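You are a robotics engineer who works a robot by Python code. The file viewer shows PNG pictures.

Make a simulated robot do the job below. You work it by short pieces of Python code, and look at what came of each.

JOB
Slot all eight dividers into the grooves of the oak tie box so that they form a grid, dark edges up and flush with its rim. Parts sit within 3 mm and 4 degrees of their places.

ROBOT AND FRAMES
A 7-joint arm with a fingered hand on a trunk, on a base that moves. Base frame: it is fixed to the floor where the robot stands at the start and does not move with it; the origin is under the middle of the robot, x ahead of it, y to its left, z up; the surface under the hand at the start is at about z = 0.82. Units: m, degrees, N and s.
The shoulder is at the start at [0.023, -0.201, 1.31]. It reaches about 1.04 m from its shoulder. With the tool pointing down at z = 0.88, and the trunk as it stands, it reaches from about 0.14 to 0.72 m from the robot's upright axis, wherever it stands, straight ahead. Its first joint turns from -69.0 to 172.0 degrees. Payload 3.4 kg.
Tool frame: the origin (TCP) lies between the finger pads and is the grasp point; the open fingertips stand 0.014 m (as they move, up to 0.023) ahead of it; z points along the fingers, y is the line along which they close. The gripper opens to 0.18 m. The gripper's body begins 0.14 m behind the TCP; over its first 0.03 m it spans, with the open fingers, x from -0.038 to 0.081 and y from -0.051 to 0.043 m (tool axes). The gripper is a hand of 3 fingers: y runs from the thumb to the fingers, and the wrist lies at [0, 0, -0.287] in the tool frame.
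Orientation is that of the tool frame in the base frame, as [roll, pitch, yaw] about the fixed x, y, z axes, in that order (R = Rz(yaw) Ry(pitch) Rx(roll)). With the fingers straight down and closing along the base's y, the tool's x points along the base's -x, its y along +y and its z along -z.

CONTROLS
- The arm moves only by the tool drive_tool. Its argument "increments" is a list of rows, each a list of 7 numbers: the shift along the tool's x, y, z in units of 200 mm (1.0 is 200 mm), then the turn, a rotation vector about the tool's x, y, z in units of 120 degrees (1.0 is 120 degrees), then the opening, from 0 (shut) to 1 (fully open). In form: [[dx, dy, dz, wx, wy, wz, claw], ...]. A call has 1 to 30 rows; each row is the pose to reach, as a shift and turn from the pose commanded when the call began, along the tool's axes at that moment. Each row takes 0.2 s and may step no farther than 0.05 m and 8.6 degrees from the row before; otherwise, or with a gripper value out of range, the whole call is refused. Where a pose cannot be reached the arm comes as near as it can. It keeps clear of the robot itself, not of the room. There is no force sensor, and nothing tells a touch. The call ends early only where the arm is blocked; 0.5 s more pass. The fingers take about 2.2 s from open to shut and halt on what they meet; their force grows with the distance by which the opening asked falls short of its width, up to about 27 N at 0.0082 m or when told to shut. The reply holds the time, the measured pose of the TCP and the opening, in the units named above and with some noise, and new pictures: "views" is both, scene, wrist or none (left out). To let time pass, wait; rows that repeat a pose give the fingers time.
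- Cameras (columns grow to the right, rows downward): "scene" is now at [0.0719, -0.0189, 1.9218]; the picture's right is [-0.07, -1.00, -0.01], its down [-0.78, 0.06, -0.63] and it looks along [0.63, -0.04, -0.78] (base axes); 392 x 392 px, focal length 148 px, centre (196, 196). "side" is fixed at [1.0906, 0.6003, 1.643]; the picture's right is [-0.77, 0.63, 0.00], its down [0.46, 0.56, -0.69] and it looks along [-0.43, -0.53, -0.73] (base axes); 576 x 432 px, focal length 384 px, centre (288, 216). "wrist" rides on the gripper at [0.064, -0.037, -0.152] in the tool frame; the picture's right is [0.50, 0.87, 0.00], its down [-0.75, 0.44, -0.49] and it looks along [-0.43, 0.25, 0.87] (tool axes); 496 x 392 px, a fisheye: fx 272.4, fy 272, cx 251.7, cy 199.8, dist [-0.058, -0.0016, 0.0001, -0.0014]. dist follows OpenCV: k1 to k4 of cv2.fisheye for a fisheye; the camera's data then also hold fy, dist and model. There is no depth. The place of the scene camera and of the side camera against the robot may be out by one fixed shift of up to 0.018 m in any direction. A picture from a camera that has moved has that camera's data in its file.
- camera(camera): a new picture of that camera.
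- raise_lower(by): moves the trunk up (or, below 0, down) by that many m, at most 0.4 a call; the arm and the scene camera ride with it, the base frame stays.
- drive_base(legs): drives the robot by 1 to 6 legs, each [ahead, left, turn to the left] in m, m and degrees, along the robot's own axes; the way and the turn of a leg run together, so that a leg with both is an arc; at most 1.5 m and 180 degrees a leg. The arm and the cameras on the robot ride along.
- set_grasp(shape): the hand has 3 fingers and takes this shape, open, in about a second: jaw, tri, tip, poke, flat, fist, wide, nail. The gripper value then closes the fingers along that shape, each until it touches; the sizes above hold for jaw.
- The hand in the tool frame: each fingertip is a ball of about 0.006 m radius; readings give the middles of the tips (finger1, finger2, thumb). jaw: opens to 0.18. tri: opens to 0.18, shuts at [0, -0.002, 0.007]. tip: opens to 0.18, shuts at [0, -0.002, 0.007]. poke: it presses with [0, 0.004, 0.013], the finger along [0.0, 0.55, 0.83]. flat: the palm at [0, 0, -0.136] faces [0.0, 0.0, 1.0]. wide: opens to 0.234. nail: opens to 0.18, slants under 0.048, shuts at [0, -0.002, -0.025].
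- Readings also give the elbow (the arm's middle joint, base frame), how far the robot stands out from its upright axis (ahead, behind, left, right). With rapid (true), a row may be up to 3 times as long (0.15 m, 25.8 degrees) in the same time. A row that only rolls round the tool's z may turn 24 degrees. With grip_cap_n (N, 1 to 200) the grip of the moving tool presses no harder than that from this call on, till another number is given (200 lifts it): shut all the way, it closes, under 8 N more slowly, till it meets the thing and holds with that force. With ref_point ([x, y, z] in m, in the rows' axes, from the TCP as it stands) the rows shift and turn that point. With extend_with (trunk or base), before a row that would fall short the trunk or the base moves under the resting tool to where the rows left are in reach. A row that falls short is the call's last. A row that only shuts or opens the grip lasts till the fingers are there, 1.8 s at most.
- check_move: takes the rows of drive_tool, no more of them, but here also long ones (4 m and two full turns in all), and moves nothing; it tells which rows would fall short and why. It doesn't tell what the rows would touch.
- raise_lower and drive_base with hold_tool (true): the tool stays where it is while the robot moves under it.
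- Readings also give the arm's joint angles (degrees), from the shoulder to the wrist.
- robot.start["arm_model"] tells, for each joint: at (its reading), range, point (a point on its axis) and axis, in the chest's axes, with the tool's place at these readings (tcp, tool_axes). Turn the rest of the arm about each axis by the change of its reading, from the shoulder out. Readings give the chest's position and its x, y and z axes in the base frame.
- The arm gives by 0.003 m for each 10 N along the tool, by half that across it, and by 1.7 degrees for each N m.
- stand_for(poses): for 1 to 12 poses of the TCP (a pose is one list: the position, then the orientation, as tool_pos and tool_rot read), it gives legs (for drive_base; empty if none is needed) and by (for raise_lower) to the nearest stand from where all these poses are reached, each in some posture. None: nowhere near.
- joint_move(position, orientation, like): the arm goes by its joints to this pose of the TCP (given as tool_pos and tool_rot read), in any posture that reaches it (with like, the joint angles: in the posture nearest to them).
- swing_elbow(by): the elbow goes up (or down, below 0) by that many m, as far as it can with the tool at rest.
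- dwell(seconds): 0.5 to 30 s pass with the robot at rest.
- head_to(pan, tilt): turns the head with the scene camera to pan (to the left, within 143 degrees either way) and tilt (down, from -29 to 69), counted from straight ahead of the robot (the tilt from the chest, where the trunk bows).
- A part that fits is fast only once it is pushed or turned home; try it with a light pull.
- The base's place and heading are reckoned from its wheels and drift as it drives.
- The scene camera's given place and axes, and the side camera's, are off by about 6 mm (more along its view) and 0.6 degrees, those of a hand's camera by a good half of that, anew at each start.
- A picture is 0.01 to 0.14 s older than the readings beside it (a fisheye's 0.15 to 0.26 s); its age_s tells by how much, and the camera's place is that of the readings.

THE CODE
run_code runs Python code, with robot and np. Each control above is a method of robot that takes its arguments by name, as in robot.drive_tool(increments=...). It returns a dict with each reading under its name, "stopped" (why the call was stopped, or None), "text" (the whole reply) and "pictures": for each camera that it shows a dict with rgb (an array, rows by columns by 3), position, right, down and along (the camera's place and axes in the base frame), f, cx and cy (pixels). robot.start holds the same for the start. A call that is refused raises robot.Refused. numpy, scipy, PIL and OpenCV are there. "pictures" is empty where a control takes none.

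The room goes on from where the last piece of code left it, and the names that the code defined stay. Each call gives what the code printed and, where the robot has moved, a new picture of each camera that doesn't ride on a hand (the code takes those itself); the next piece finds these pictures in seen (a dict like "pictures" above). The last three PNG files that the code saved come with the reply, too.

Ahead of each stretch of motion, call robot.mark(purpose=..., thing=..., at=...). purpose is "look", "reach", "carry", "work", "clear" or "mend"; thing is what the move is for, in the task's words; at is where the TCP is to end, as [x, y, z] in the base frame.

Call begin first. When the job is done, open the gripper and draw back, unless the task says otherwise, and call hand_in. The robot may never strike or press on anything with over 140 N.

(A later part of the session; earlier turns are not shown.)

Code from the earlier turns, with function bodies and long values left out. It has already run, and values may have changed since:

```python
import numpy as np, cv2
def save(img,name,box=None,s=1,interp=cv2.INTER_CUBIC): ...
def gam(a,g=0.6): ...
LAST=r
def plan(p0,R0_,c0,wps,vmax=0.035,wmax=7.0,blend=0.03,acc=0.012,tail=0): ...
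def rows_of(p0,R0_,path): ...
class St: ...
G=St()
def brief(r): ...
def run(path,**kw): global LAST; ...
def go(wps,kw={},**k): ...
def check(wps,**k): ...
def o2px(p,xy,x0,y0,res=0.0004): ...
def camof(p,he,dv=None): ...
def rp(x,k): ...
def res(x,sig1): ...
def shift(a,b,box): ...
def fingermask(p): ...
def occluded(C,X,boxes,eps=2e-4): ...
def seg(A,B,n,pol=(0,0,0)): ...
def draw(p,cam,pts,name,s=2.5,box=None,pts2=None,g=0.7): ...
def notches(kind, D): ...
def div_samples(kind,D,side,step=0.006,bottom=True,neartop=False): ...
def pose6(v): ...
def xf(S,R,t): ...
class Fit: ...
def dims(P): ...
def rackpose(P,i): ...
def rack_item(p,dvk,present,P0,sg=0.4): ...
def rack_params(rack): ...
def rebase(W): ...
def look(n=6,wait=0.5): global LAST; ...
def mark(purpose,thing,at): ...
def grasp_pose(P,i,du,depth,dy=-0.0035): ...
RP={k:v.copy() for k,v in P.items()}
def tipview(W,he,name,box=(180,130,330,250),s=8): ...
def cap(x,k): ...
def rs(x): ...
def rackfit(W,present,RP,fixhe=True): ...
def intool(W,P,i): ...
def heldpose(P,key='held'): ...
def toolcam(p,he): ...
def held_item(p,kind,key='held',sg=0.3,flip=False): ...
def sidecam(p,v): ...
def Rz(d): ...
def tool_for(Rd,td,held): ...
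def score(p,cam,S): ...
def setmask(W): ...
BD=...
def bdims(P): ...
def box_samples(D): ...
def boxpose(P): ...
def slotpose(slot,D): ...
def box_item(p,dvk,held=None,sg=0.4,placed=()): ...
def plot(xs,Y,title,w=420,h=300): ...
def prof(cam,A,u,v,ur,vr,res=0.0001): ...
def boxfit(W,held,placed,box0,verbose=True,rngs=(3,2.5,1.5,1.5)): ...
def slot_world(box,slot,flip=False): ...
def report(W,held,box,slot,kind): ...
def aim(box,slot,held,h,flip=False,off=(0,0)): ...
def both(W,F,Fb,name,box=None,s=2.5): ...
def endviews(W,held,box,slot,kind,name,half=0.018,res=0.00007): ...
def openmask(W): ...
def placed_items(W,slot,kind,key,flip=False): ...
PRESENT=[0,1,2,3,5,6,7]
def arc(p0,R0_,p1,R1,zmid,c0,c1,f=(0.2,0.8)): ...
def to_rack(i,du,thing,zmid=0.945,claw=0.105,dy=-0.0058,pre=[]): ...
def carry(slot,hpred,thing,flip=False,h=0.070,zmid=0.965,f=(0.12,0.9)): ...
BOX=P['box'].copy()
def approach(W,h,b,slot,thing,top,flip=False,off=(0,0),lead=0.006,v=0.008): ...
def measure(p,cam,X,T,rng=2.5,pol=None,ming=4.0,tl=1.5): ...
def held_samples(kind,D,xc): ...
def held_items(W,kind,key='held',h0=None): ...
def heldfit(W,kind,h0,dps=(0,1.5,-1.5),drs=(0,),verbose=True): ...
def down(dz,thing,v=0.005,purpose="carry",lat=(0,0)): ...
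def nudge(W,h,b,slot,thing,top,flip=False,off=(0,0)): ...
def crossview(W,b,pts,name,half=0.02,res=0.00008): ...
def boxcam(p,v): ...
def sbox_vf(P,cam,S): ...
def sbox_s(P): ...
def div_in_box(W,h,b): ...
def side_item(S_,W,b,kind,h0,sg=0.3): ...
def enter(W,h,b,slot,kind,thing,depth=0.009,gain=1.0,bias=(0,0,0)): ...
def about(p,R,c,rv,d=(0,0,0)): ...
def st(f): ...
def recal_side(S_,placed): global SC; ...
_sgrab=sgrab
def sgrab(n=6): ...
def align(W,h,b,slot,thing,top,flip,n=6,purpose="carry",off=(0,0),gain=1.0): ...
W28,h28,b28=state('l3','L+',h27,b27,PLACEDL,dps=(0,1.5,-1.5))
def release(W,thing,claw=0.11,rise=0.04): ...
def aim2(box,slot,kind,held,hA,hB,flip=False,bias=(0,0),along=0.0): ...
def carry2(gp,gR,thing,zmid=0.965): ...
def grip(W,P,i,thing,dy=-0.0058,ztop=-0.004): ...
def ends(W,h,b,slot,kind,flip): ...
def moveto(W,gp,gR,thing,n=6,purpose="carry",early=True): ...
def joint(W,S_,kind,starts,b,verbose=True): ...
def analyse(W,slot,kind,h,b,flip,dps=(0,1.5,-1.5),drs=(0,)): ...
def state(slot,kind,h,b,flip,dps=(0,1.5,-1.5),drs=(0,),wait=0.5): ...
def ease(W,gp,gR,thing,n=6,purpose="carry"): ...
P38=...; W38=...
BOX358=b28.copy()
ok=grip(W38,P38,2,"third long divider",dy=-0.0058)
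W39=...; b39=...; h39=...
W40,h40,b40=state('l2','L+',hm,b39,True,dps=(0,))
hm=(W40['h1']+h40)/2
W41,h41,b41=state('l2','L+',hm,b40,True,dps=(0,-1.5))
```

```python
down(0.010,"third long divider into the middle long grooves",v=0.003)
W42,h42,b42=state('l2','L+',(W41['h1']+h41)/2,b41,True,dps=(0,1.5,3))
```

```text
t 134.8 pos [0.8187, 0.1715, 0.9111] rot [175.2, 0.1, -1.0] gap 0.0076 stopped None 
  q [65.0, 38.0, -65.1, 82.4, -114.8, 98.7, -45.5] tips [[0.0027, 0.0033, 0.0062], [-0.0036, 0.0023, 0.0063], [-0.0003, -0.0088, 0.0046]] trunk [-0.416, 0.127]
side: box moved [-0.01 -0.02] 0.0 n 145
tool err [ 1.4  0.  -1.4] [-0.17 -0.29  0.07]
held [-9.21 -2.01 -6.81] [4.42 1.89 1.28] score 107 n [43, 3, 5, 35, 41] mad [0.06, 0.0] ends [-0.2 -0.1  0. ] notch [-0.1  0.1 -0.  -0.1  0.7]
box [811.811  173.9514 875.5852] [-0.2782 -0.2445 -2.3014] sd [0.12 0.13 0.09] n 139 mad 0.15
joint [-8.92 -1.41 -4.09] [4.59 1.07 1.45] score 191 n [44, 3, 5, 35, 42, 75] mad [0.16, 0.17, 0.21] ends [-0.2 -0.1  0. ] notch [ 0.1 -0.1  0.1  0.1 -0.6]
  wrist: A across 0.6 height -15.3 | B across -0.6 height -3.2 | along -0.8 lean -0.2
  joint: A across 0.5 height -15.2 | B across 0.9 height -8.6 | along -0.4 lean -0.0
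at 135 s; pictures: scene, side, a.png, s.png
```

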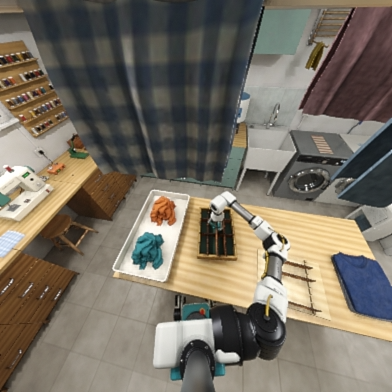

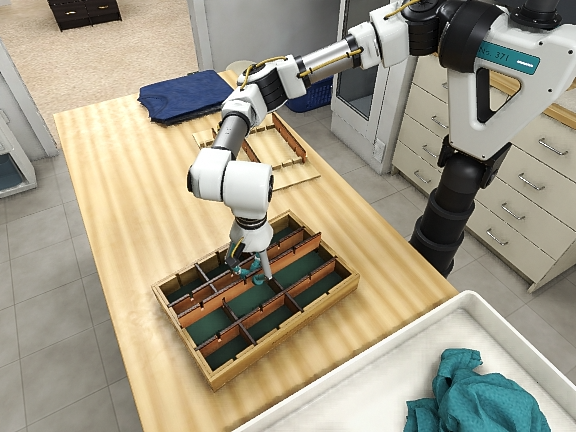

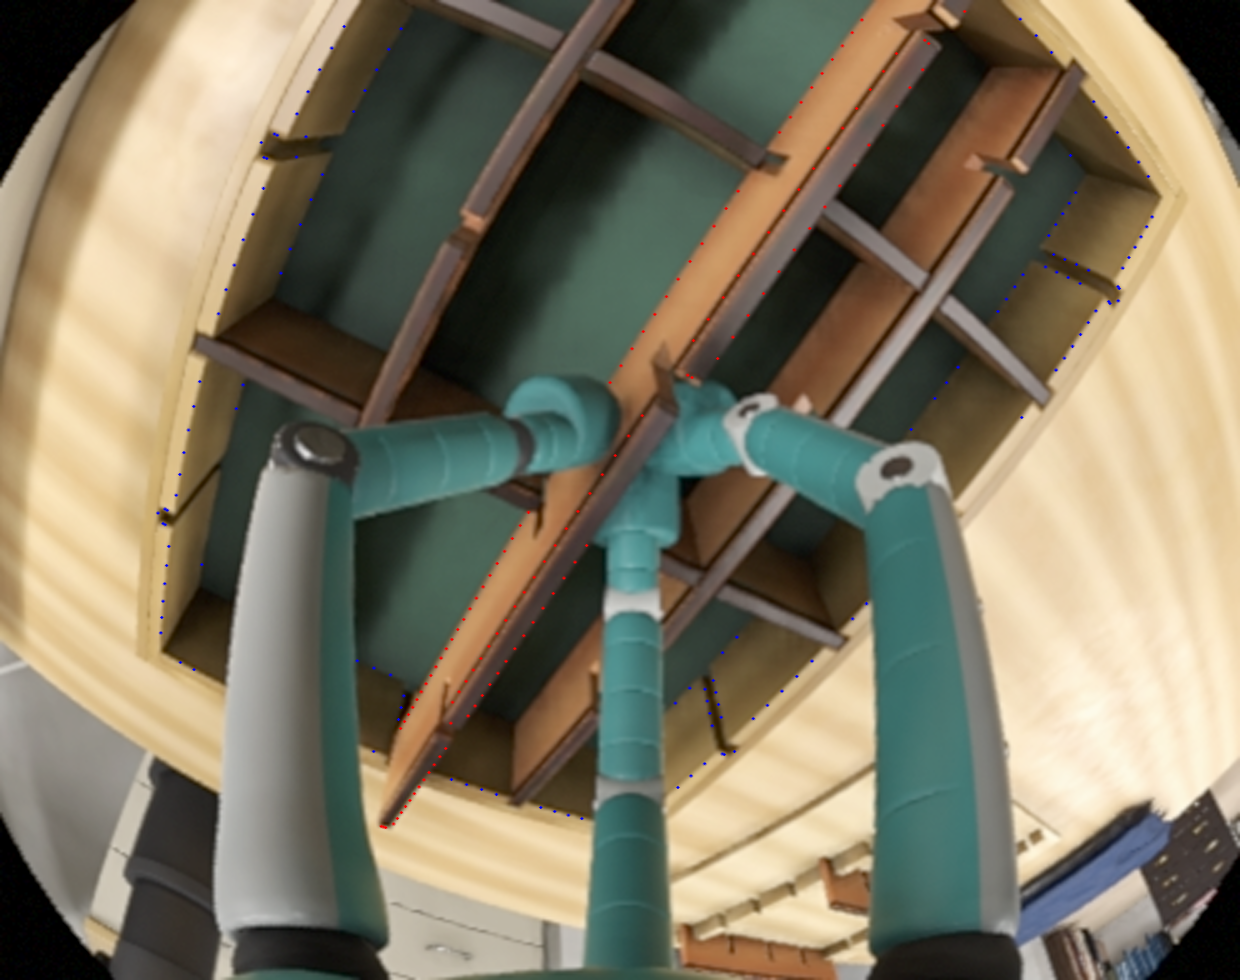

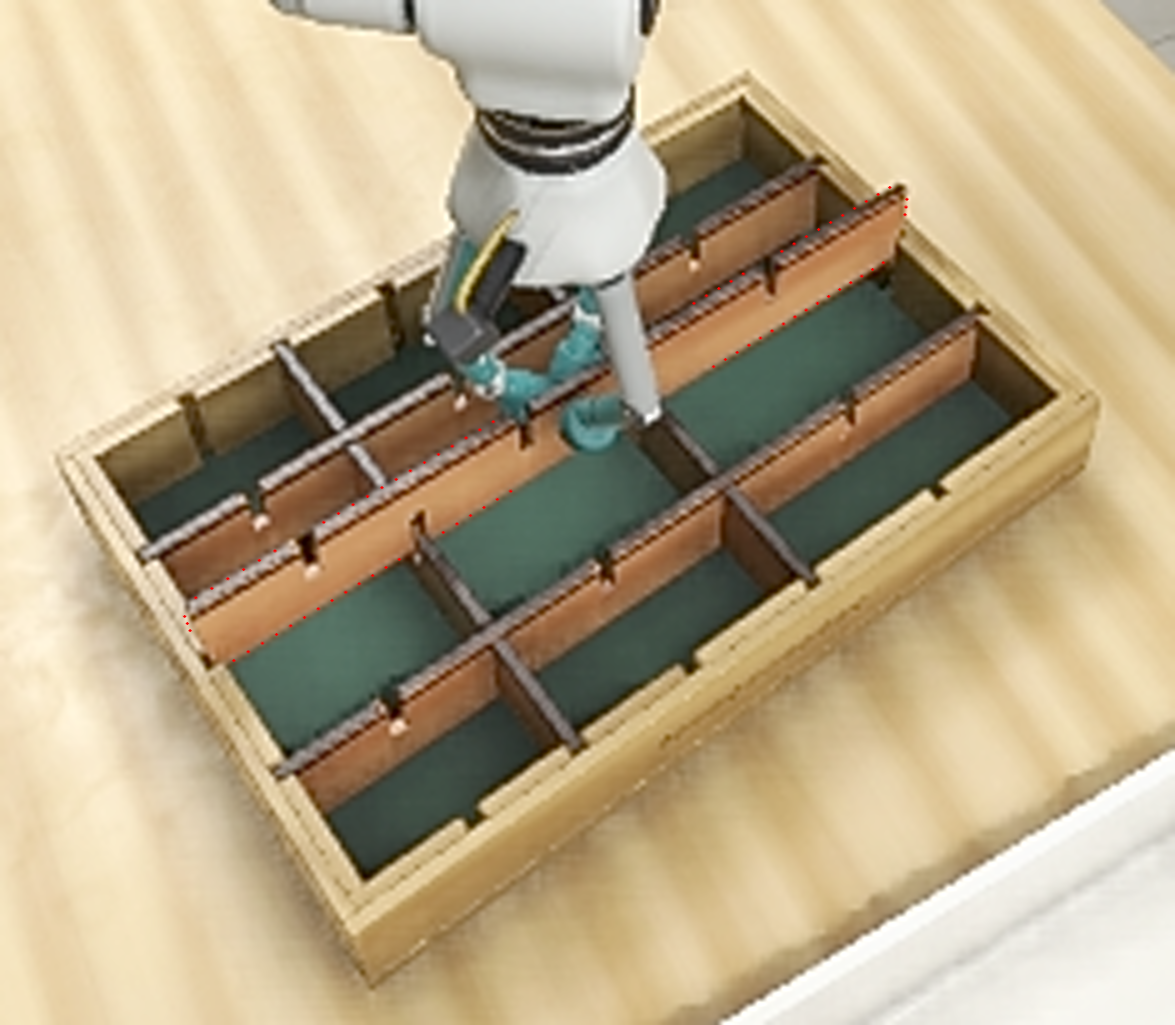

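```python
hm=(W42['h1']+h42)/2
moveto(W42,*aim2(b42,'l2','L+',hm,-0.020,-0.020,flip=True,bias=(0.0003,0.0002),along=-0.0003),"third long divider into the middle long grooves",n=6,early=False)
W43,h43,b43=state('l2','L+',hm,b42,True,dps=(0,))
crossview(W43,b43,[(BD['g2'],0),(BD['g4'],0)],'c.png',half=0.016)
```

```text
delta [ 0.8 -0.  -9.7] [ 0.15  1.36 -0.05]
t 136.9 pos [0.8185, 0.1699, 0.8996] rot [175.2, 1.8, -1.1] gap 0.0076 stopped None 
  q [64.5, 37.2, -65.4, 80.1, -114.3, 98.5, -46.8] tips [[0.0027, 0.0033, 0.0062], [-0.0036, 0.0023, 0.0063], [-0.0003, -0.0088, 0.0046]] trunk [-0.416, 0.127]
side: box moved [-0.    0.03] -0.01 n 146
tool err [ 0.8 -2.8 -2.2] [-0.2   0.    0.08]
held [-9.22 -1.88 -6.6 ] [4.78 2.31 1.41] score 108 n [42, 3, 5, 35, 41] mad [0.1, 0.0] ends [-0.2 -0.1 -0.1] notch [ 0.   0.1 -0.2  0.3  0.2]
box [812.0624 171.6937 875.3876] [-0.3033 -0.2235 -2.3099] sd [0.1  0.13 0.09] n 139 mad 0.16
joint [-9.78 -1.51 -4.82] [4.91 1.83 1.49] score 196 n [43, 3, 5, 35, 42, 72] mad [0.12, 0.05, 0.12] ends [-0.   0.   0.1] notch [ 0.2  0.  -0.2 -0.1 -0.2]
  wrist: A across 0.5 height -21.3 | B across 0.2 height -17.5 | along 0.1 lean 0.3
  joint: A across 0.5 height -21.5 | B across 1.0 height -20.9 | along 1.1 lean 0.4
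at 137 s; pictures: scene, side, a.png, s.png, c.png
```

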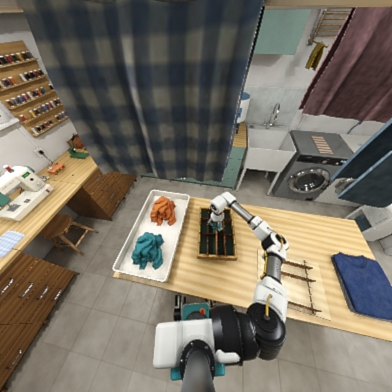

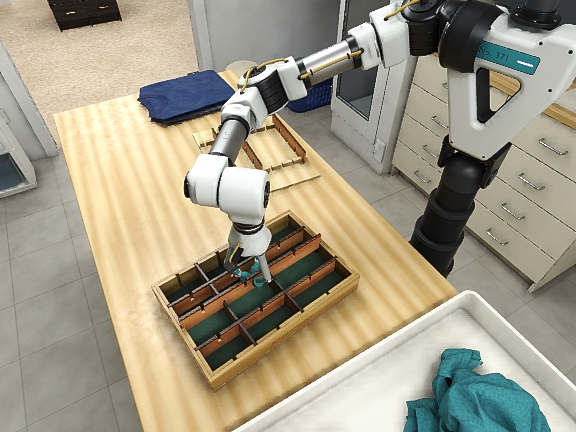

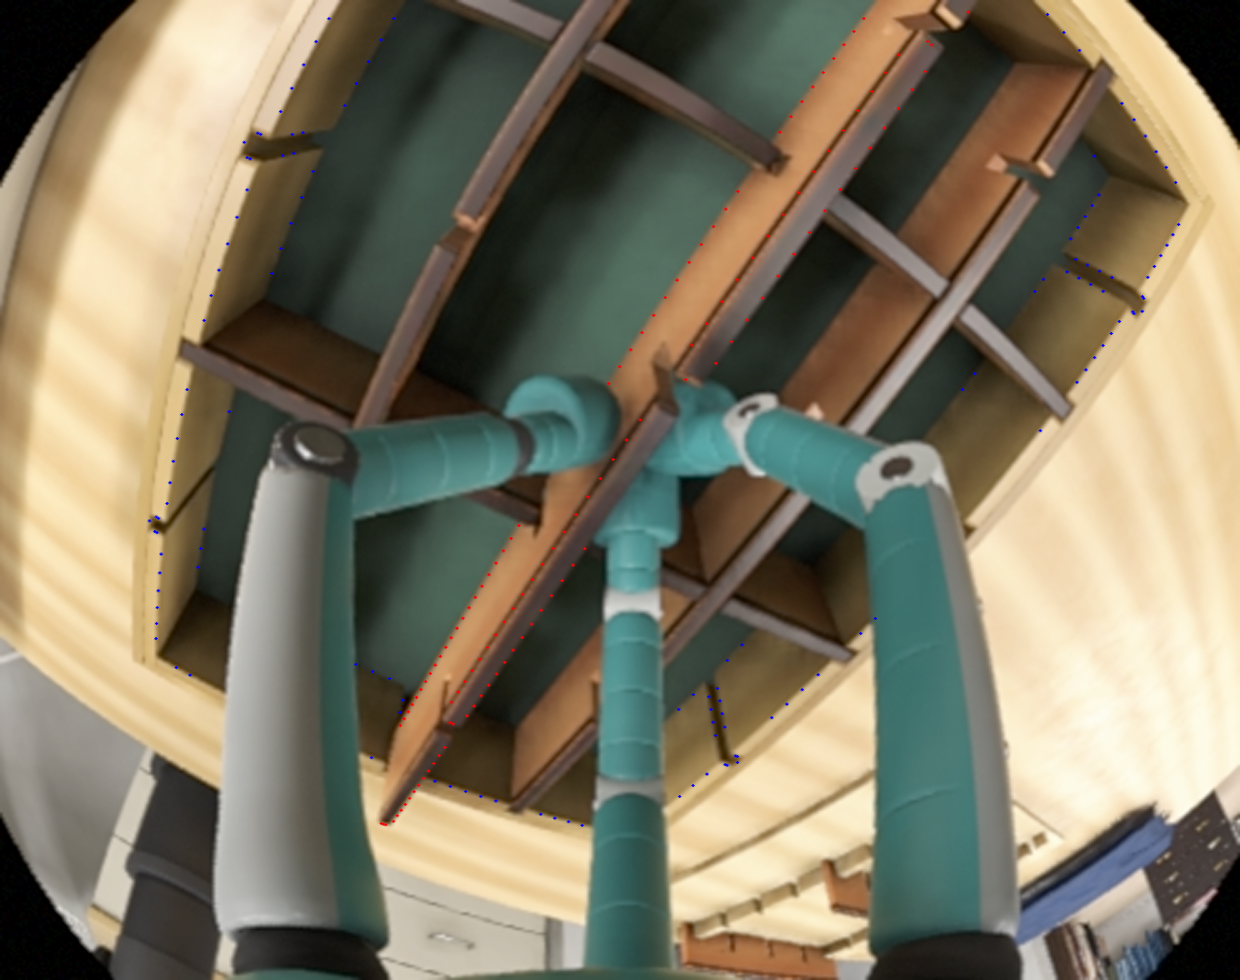

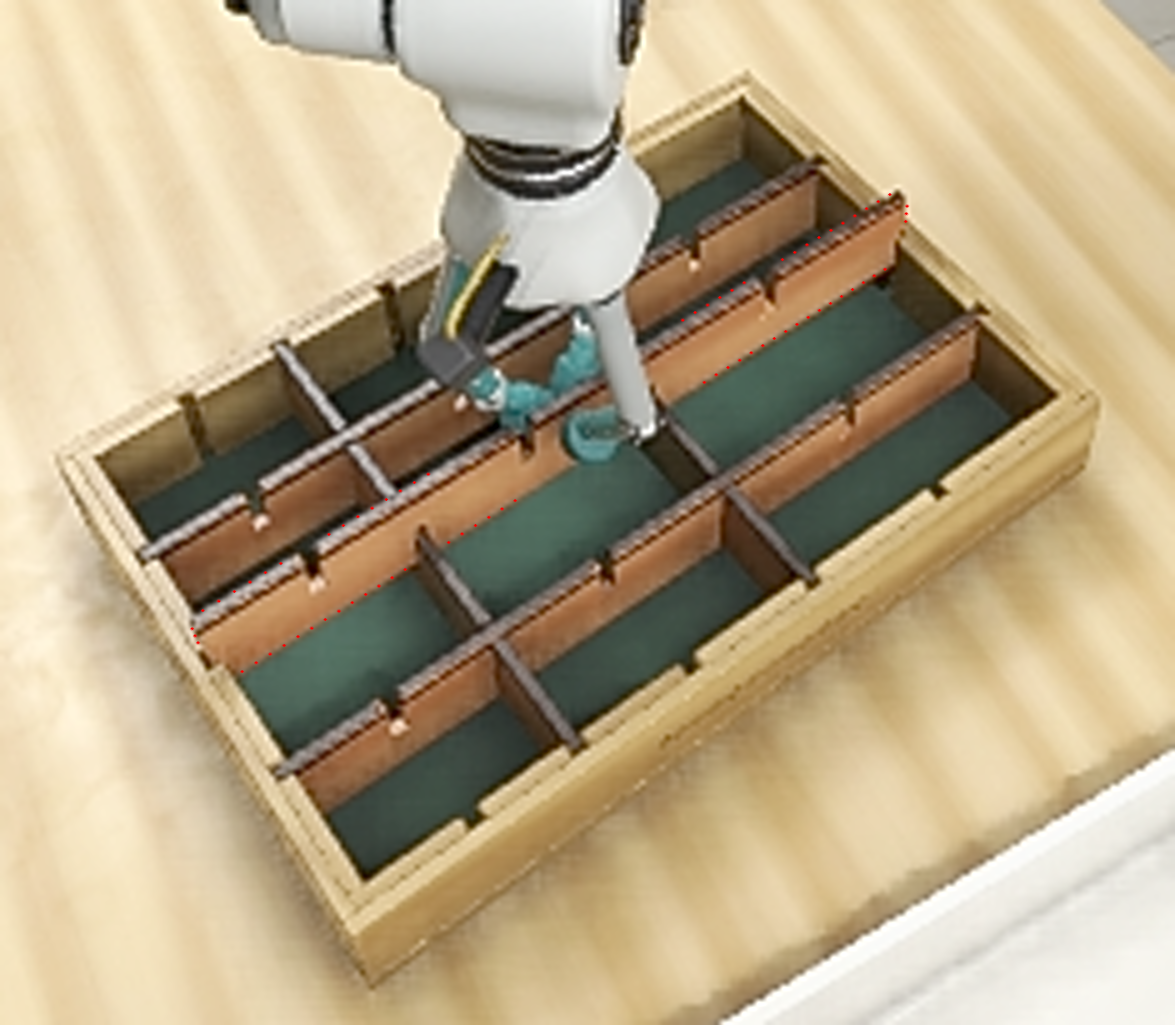

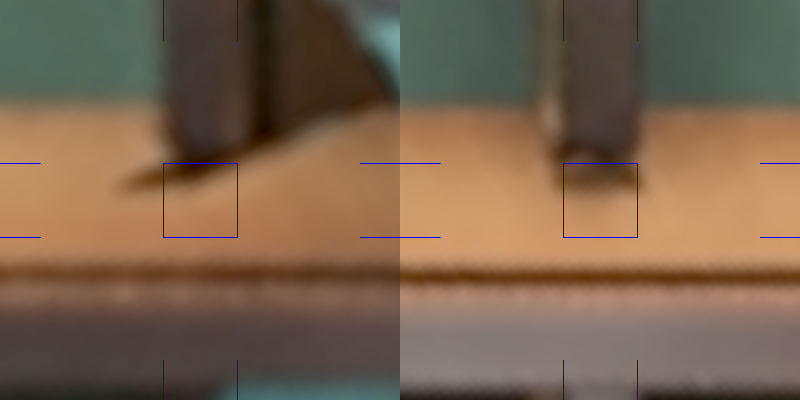

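```python
def through(b,dx,dy,thing,zs=(.0005,.0012,.0025,.0045,.007,.0095,.0115,.0125)):
    Rb,tb=boxpose({'box':b}); d=Rb[:,0]*dx+Rb[:,1]*dy; p0=G.p.copy()
    path=[(p0+d*f-[0,0,z],G.R,0.0) for f,z in zip([.3,.7]+[1]*20,zs)]; mark("carry",thing,path[-1][0]); return run(path)
through(b43,0.0005,0.0006,"third long divider into the middle long grooves")
W44,h44,b44=state('l2','L+',(W43['h1']+h43)/2,b43,True,dps=(0,1.5,-1.5))
```

```text
t 139.3 pos [0.8198, 0.1716, 0.8882] rot [175.2, 1.8, -1.1] gap 0.0077 stopped None 
  q [63.8, 36.8, -65.8, 79.3, -114.9, 97.4, -47.1] tips [[0.0027, 0.0033, 0.0062], [-0.0036, 0.0023, 0.0063], [-0.0003, -0.0088, 0.0046]] trunk [-0.416, 0.127]
side: box moved [-0.   -0.02] 0.0 n 148
tool err [ 0.3 -0.9 -1.5] [-0.15 -0.07  0.01]
held [-9.13 -1.87 -6.87] [4.55 1.95 1.37] score 102 n [40, 3, 5, 35, 41] mad [0.1, 0.01] ends [-0.2 -0.1 -0.1] notch [ 0.   0.1 -0.2  0.6  0.7]
box [811.4161 173.0428 876.0823] [-0.155  -0.2879 -2.3662] sd [0.09 0.13 0.08] n 147 mad 0.15
joint [-9.6  -1.47 -5.02] [4.66 1.49 1.45] score 184 n [40, 3, 5, 35, 42, 68] mad [0.14, 0.0, 0.17] ends [-0.2 -0.1 -0. ] notch [ 0.1 -0.  -0.3  0.2  0.1]
  wrist: A across -0.5 height -32.4 | B across -0.8 height -31.0 | along -0.3 lean -0.1
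  joint: A across -0.4 height -32.6 | B across 0.0 height -34.4 | along 0.7 lean 0.0
at 140 s; pictures: scene, side, a.png, s.png
```

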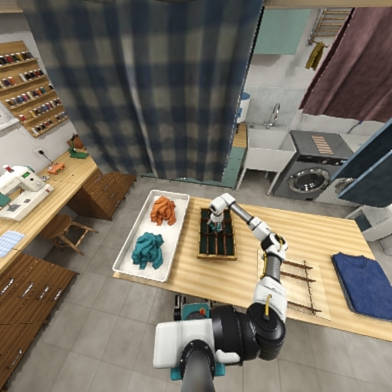

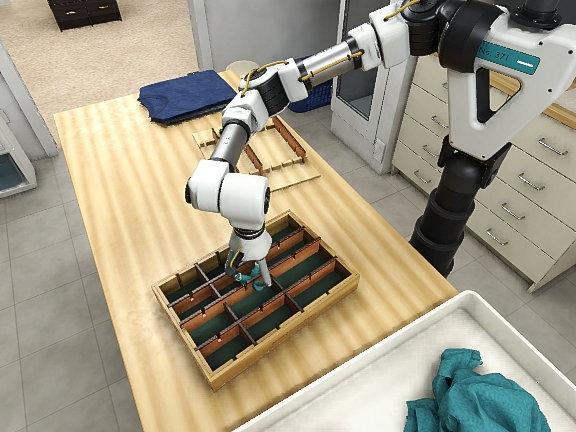

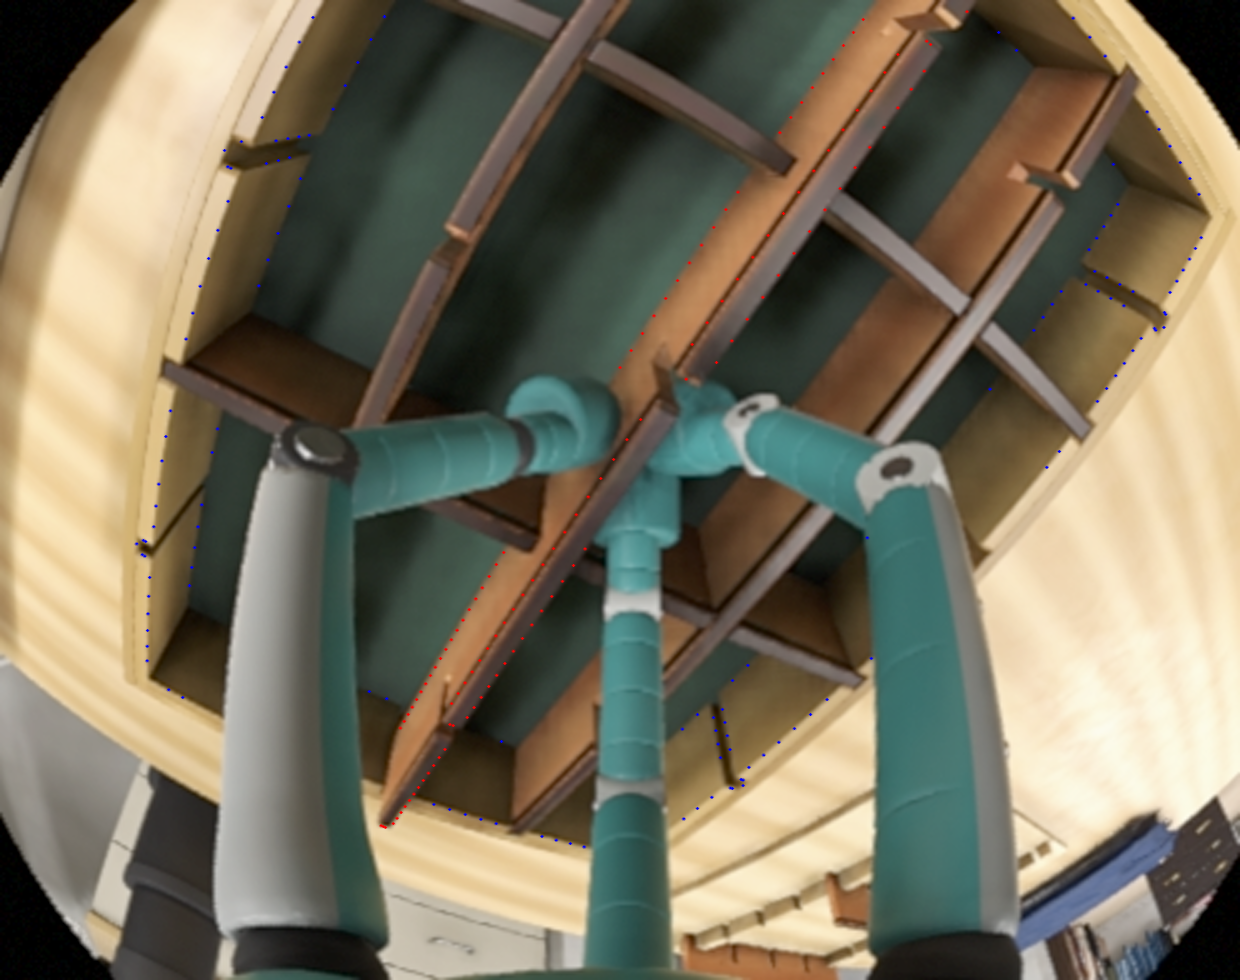

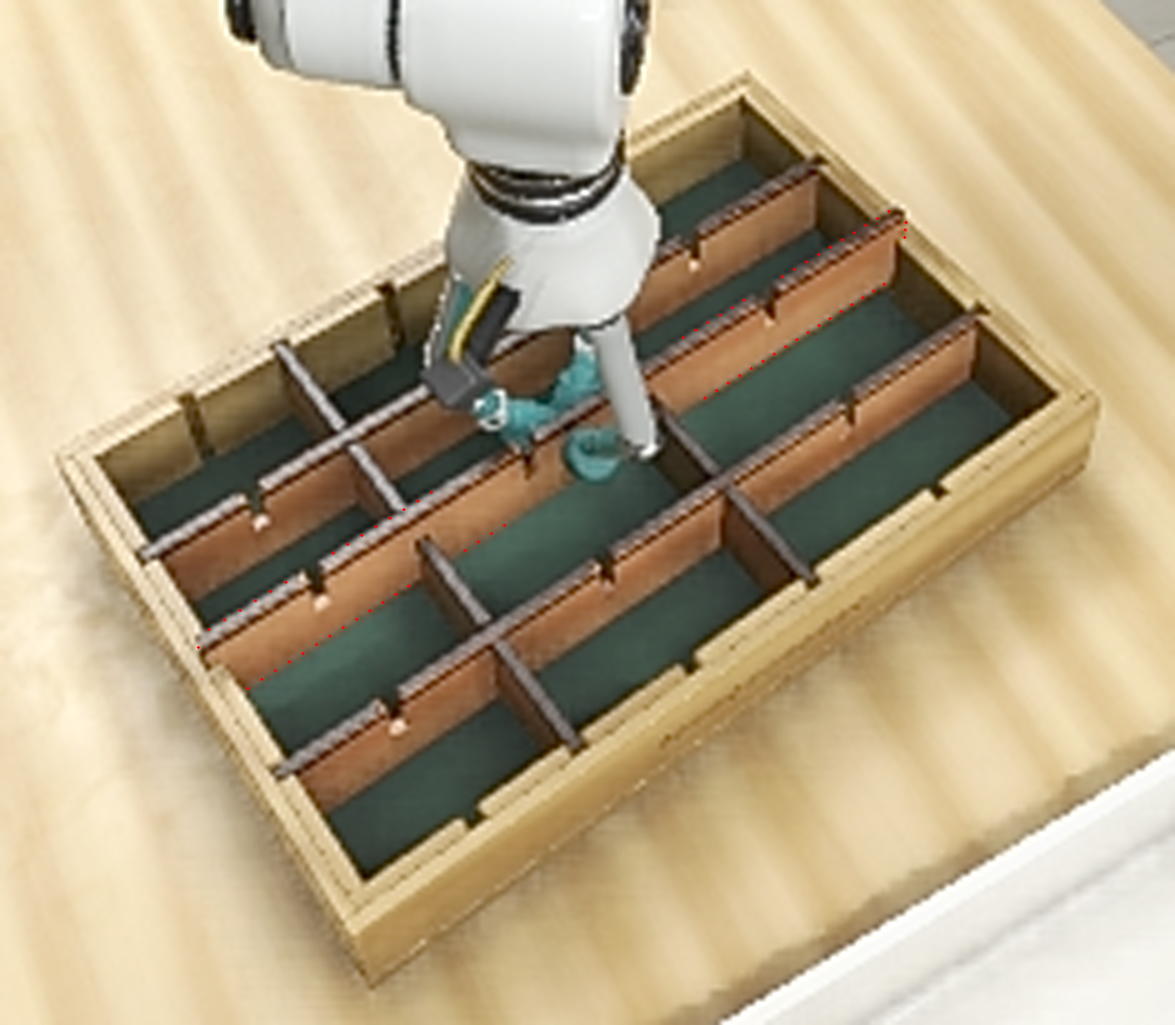

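```python
down(0.0165,"third long divider into the middle long grooves",v=0.005)
W45,h45,b45=state('l2','L+',(W44['h1']+h44)/2,b44,True,dps=(0,))
A,B,_=ends(W45,h45,b45,'l2','L+',True)
if max(A[2],B[2])<-0.0465:
    PLACEDL=['s4','s2','l3','l1','l2']
    pre=release(W45,"third long divider")
    W46,P46=to_rack(1,-0.0305,"first short divider with bottom notches",claw=0.13,dy=-0.004,pre=pre)
    S=_sgrab(); save(gam(S['rgb']),'b.png',(140,195,375,400),5)
```

```text
t 141.1 pos [0.8202, 0.1712, 0.8722] rot [175.2, 1.8, -1.1] gap 0.0077 stopped None 
  q [62.8, 36.5, -66.3, 78.2, -115.6, 95.8, -47.5] tips [[0.0027, 0.0033, 0.0062], [-0.0036, 0.0023, 0.0063], [-0.0003, -0.0088, 0.0046]] trunk [-0.416, 0.127]
side: box moved [-0.01  0.  ] 0.0 n 154
tool err [ 0.9 -0.1 -1.9] [-0.18  0.01  0.05]
held [-9.11 -1.81 -6.78] [4.5  2.   1.39] score 100 n [38, 3, 5, 37, 38] mad [0.08, 0.01] ends [-0.2 -0.2 -0.1] notch [ 0.1  0.  -0.2  0.5  0.5]
box [811.496  173.7625 875.5716] [-0.1979 -0.2062 -2.3429] sd [0.09 0.13 0.08] n 148 mad 0.15
joint [-8.28 -1.61 -5.93] [4.53 1.56 1.47] score 178 n [39, 3, 5, 38, 38, 64] mad [0.11, 0.17, 0.12] ends [-0.  -0.   0.1] notch [ 0.1  0.1 -0.1 -0.1 -0.1]
  wrist: A across -0.5 height -49.0 | B across -0.9 height -47.3 | along -0.8 lean -0.1
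  joint: A across -0.7 height -48.4 | B across -0.2 height -49.6 | along -1.2 lean -0.1
t 143.1 pos [0.8203, 0.1715, 0.8718] rot [175.2, 1.8, -1.1] gap 0.0191 stopped None 
  q [62.7, 36.4, -66.3, 78.2, -115.6, 95.7, -47.5] tips [[0.0141, 0.0078, 0.0068], [-0.0134, 0.0078, 0.0072], [0.0006, -0.0162, 0.0076]] trunk [-0.416, 0.127]
t 148.7 pos [0.5781, -0.3293, 0.8992] rot [-179.9, 0.1, -104.7] gap 0.0223 stopped None 
  q [39.5, 104.8, -72.7, 85.5, -73.9, 58.7, -2.4] tips [[0.0154, 0.0081, 0.0085], [-0.0157, 0.0087, 0.0068], [-0.0001, -0.0182, 0.0068]] trunk [-0.416, 0.127]
n,mad px: [(98, 0.07)]
rack [ 0.4961 -0.2778  0.8717  1.3188] [ 0.0004 -0.0014  0.    ]
divider in tool [-29.9235  -3.7535  26.6105] at x=0 [ 0.     -3.8068 26.5271] yaw 0.1020463718285763 lean -0.3060348990588725
at 149 s; pictures: scene, side, s.png, a.png, b.png
```

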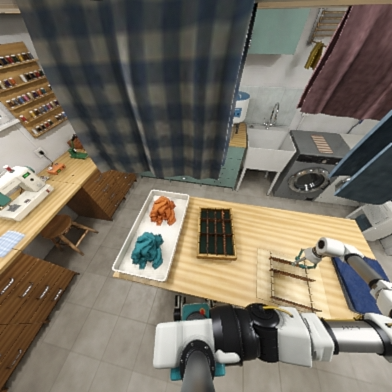

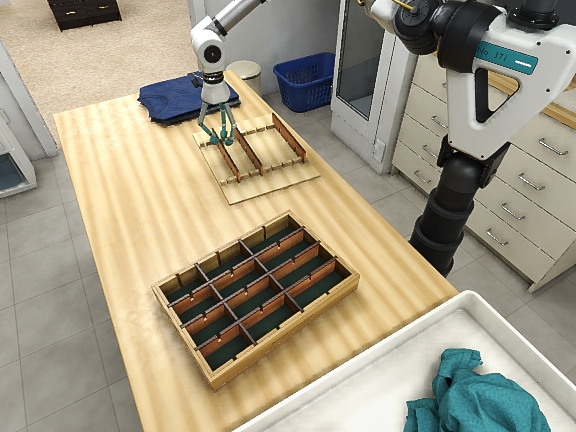

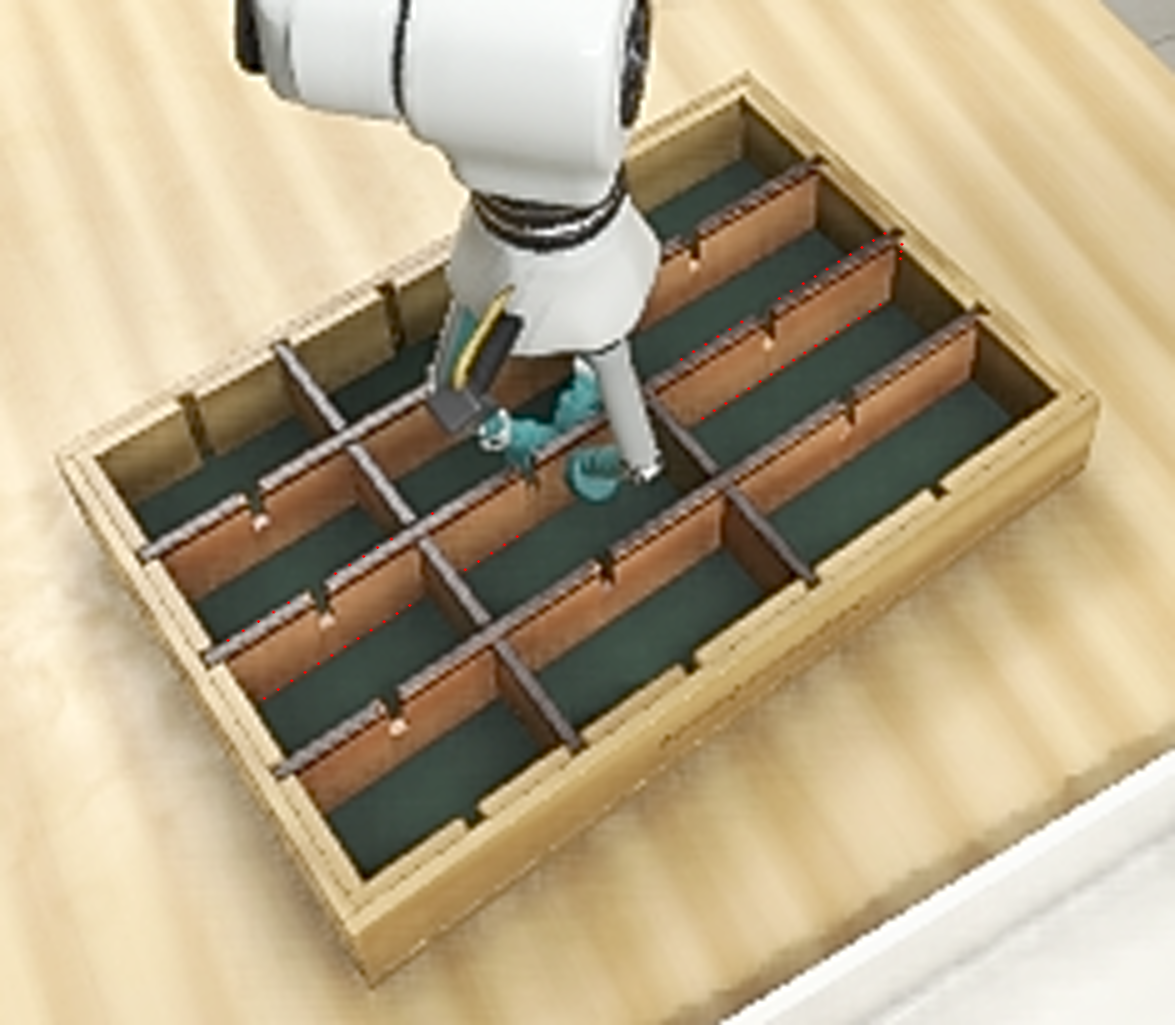

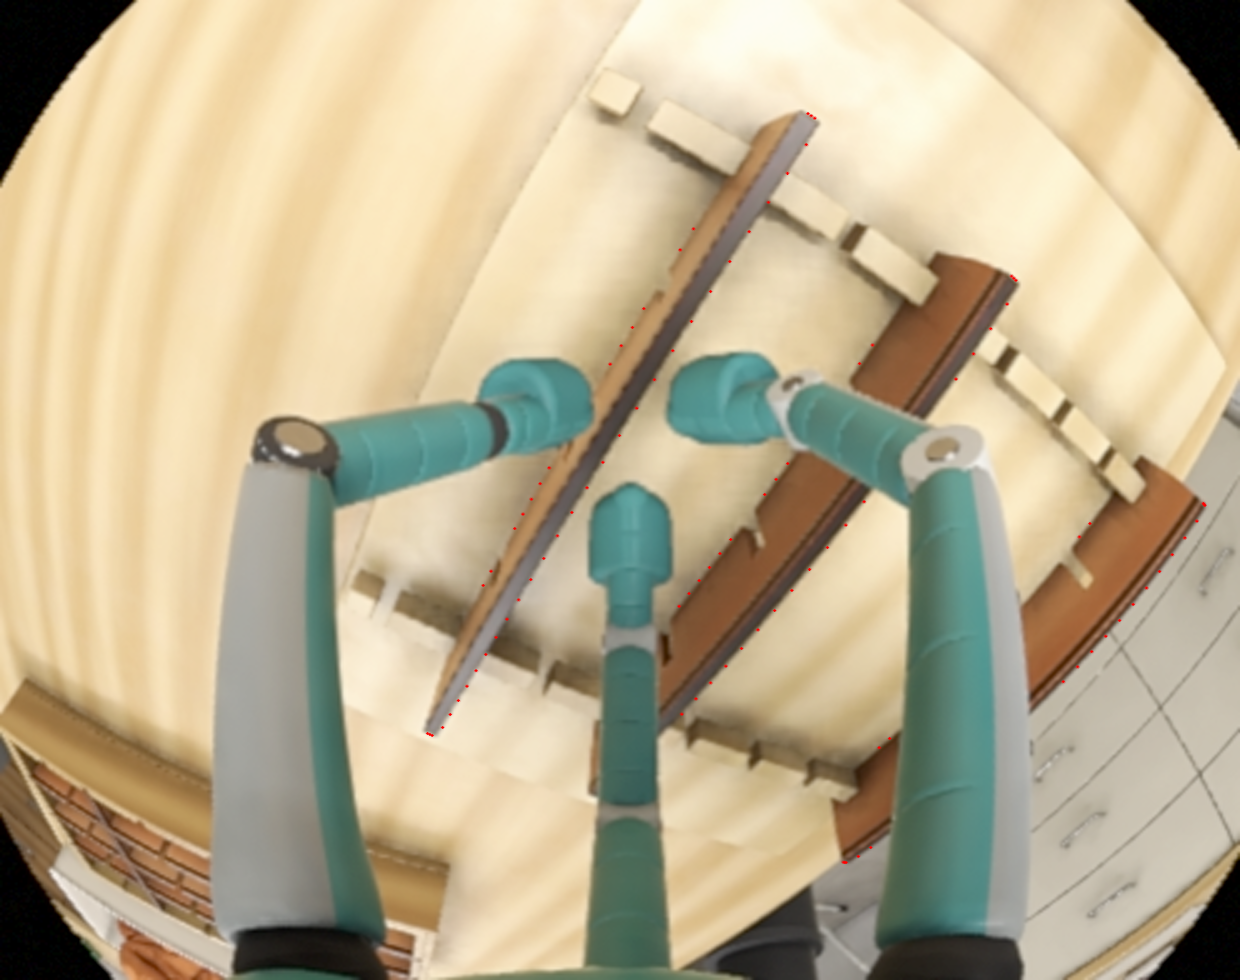

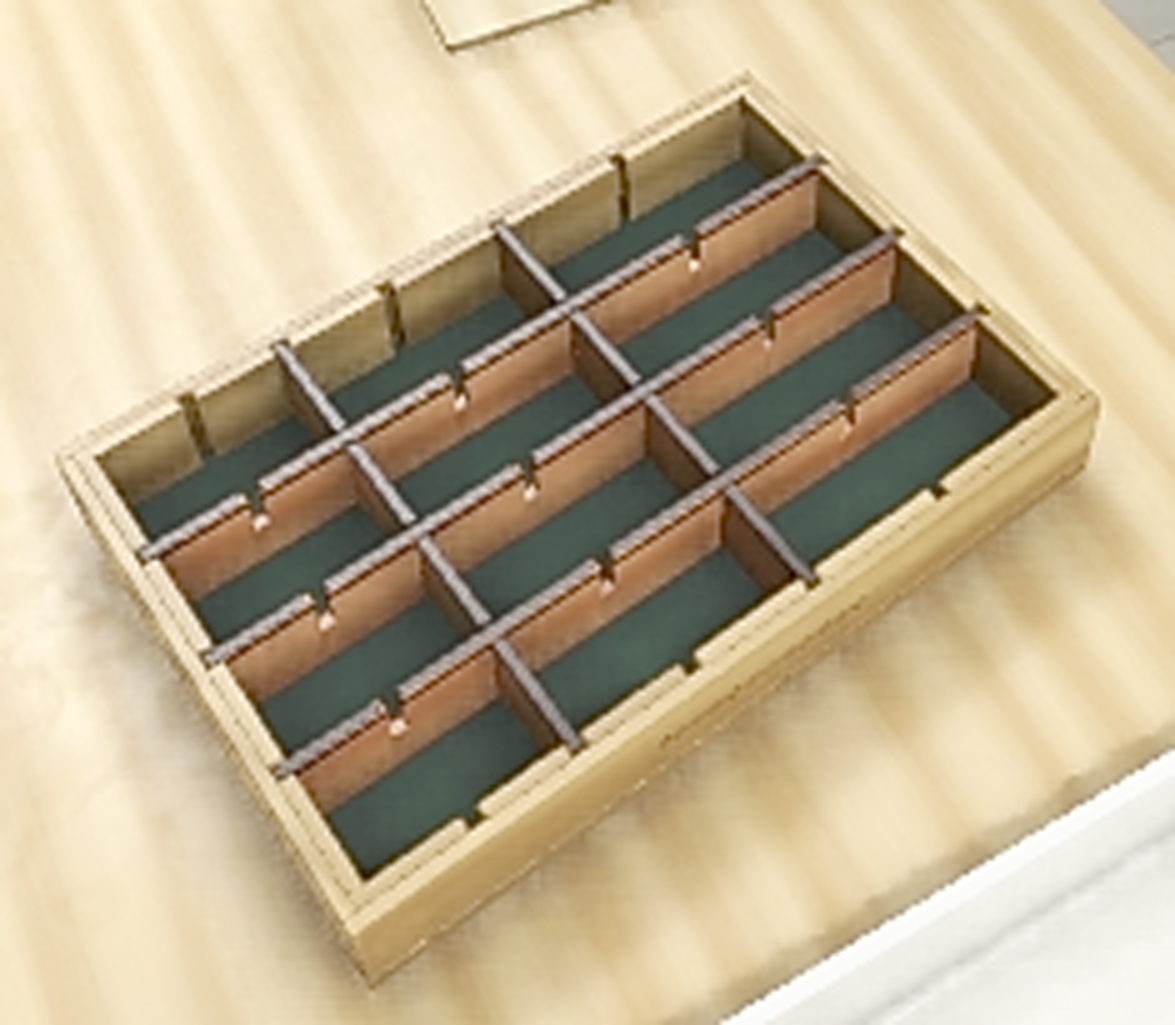

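```python
_held_samples=held_samples
def held_samples(kind,D,xc):
    S=_held_samples(kind,D,xc)
    if kind!='B': return S
    out=[S]; t=D['t']/2
    for x in (-D['sp'],0,D['sp']):
        sg=-np.sign(x-xc)
        for s in ((-1,1) if abs(x-xc)<0.045 else (sg,)):
            a=seg([x+s*0.0039,-t,-0.043],[x+s*0.0036,-t,-0.031],2); out.append(np.c_[a,np.full(2,3)])
    return np.vstack(out)
BOX268=BOX.copy(); BOX268[:2]+=[0.001,-0.0003]; BOX268[5]+=np.radians(-0.08)
hp=np.array([-0.031,-0.0018,-0.0025,np.radians(5.0),np.radians(2.8),np.radians(0.6)])
gp,gR=aim2(BOX268,'s5','B',hp,0.018,0.025); print(gp)
ok=grip(W46,P46,1,"first short divider with bottom notches",dy=-0.004,ztop=-0.0025); print(ok)
if ok:
    PRESENT.remove(1)
    up2=G.p.copy(); up2[2]=0.96; check([(up2,G.R,0.0),(gp,gR,0.0),(gp-[0,0,0.055],gR,0.0)],vmax=0.048,acc=0.03)
```

```text
[0.9485 0.1392 0.9438]
t 151.7 pos [0.5791, -0.3308, 0.8696] rot [-179.9, 0.1, -104.7] gap 0.0039 stopped None 
  q [38.3, 102.5, -74.6, 83.6, -73.7, 55.7, -2.9] tips [[0.0048, 0.0036, 0.0061], [-0.0043, 0.0036, 0.0076], [0.0005, -0.009, 0.0067]] trunk [-0.416, 0.127]
False
at 152 s; pictures: scene, side
```

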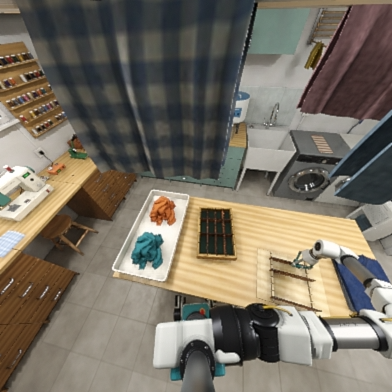

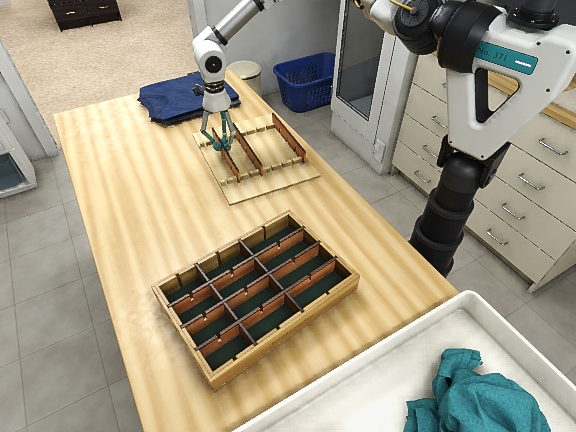

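```python
W47=look(); setmask(W47); brief(LAST)
F,h47=heldfit(W47,'B',np.array([-0.030,-0.002,-0.0035,0.04,0,0]),dps=(0,),drs=(0,-2,2)); F.show(W47,'a.png')
Fr,Pr=rackfit(W47,[1,3,7],RP); print(intool(W47,Pr,1))
up2=G.p.copy(); up2[2]=0.96; check([(up2,G.R,0.0),(gp,gR,0.0),(gp-[0,0,0.055],gR,0.0)],vmax=0.048,acc=0.03)
```

```text
t 152.2 pos [0.5793, -0.3308, 0.8695] rot [-179.9, 0.1, -104.7] gap 0.0043 stopped None 
  q [38.3, 102.5, -74.6, 83.6, -73.7, 55.6, -2.9] tips [[0.003, 0.0037, 0.0064], [-0.0026, 0.0043, 0.0077], [0.0, -0.0077, 0.0065]] trunk [-0.416, 0.127]
held [-30.55  -1.2   -3.11] [ 1.84  0.48 -0.21] score 70 n [26, 6, 7, 17, 29] mad [0.23, 0.3] ends [0. 0. 0. 0. 0. 0.] notch [-0.3 -0.4  0.1  0.3 -0.6  0.4 -0.1]
n,mad px: [(90, 0.09)]
(array([-0.0301, -0.0016, -0.0026]), array([[-1.    ,  0.0003, -0.0018],
       [ 0.0003,  0.9997,  0.0234],
       [ 0.0018,  0.0234, -0.9997]]), array([ 0.    , -0.0016, -0.0027]))
17 every row is in reach
fingertips at the last pose, as now bent (base frame): [[0.943, 0.136, 0.883], [0.944, 0.142, 0.882], [0.955, 0.139, 0.882]]
at 152 s; pictures: scene, side, a.png
```

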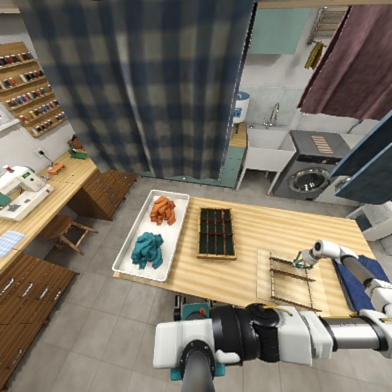

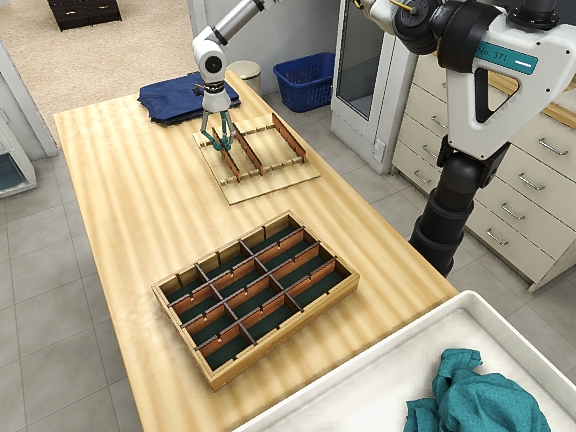

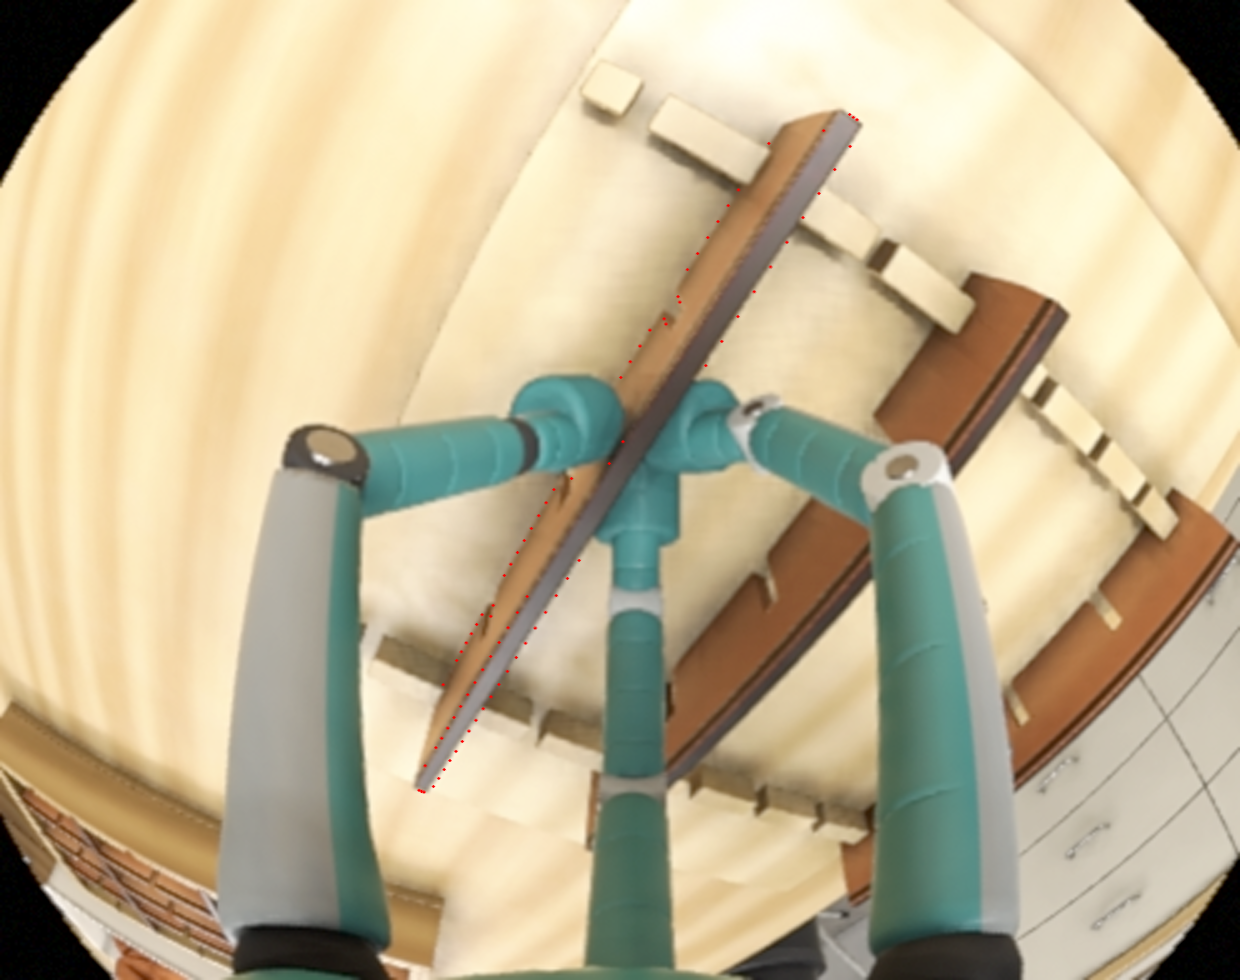

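```python
import inspect
TH="first short divider with bottom notches to the fifth grooves"
PRESENT.remove(1); carry2(gp,gR,TH); W,h,b=state('s5','B',hp,BOX268,False,drs=(0,-2,2))
```

```text
t 157.3 pos [0.9495, 0.14, 0.943] rot [175.2, 0.9, -92.4] gap 0.0046 stopped None 
  q [74.0, 24.4, -57.8, 39.4, -116.8, 97.5, 17.2] tips [[0.003, 0.0037, 0.0064], [-0.0026, 0.0043, 0.0077], [0.0, -0.0077, 0.0065]] trunk [-0.416, 0.127]
side: box moved [0.03 0.03] -0.01 n 155
tool err [ 1.7 -0.6 -1.3] [-0.17 -0.49 -0.47]
held [-30.91  -0.95  -1.21] [2.52 2.57 0.44] score 88 n [29, 6, 6, 35, 29] mad [0.22, 0.19] ends [-0.   0.1  0.1  0.1  0.  -0.1] notch [-0.3 -0.4  0.6  0.1  0.1  0.1]
box [811.2778 174.3954 875.583 ] [-0.136   0.0965 -2.2945] sd [0.17 0.14 0.15] n 91 mad 0.12
joint [-30.8   -1.02  -1.15] [2.48 2.45 0.53] score 98 n [30, 6, 6, 35, 29, 33] mad [0.17, 0.26, 0.53] ends [-0.1 -0.  -0.   0.2  0.1  0. ] notch [-0.4 -0.5  0.7  0.1  0.3  0.2]
  wrist: A across 0.9 height 16.0 | B across 2.4 height 22.3 | along -0.6 lean -2.0
  joint: A across 0.6 height 16.1 | B across 2.6 height 22.0 | along -0.7 lean -2.1
at 158 s; pictures: scene, side, a.png, s.png
```

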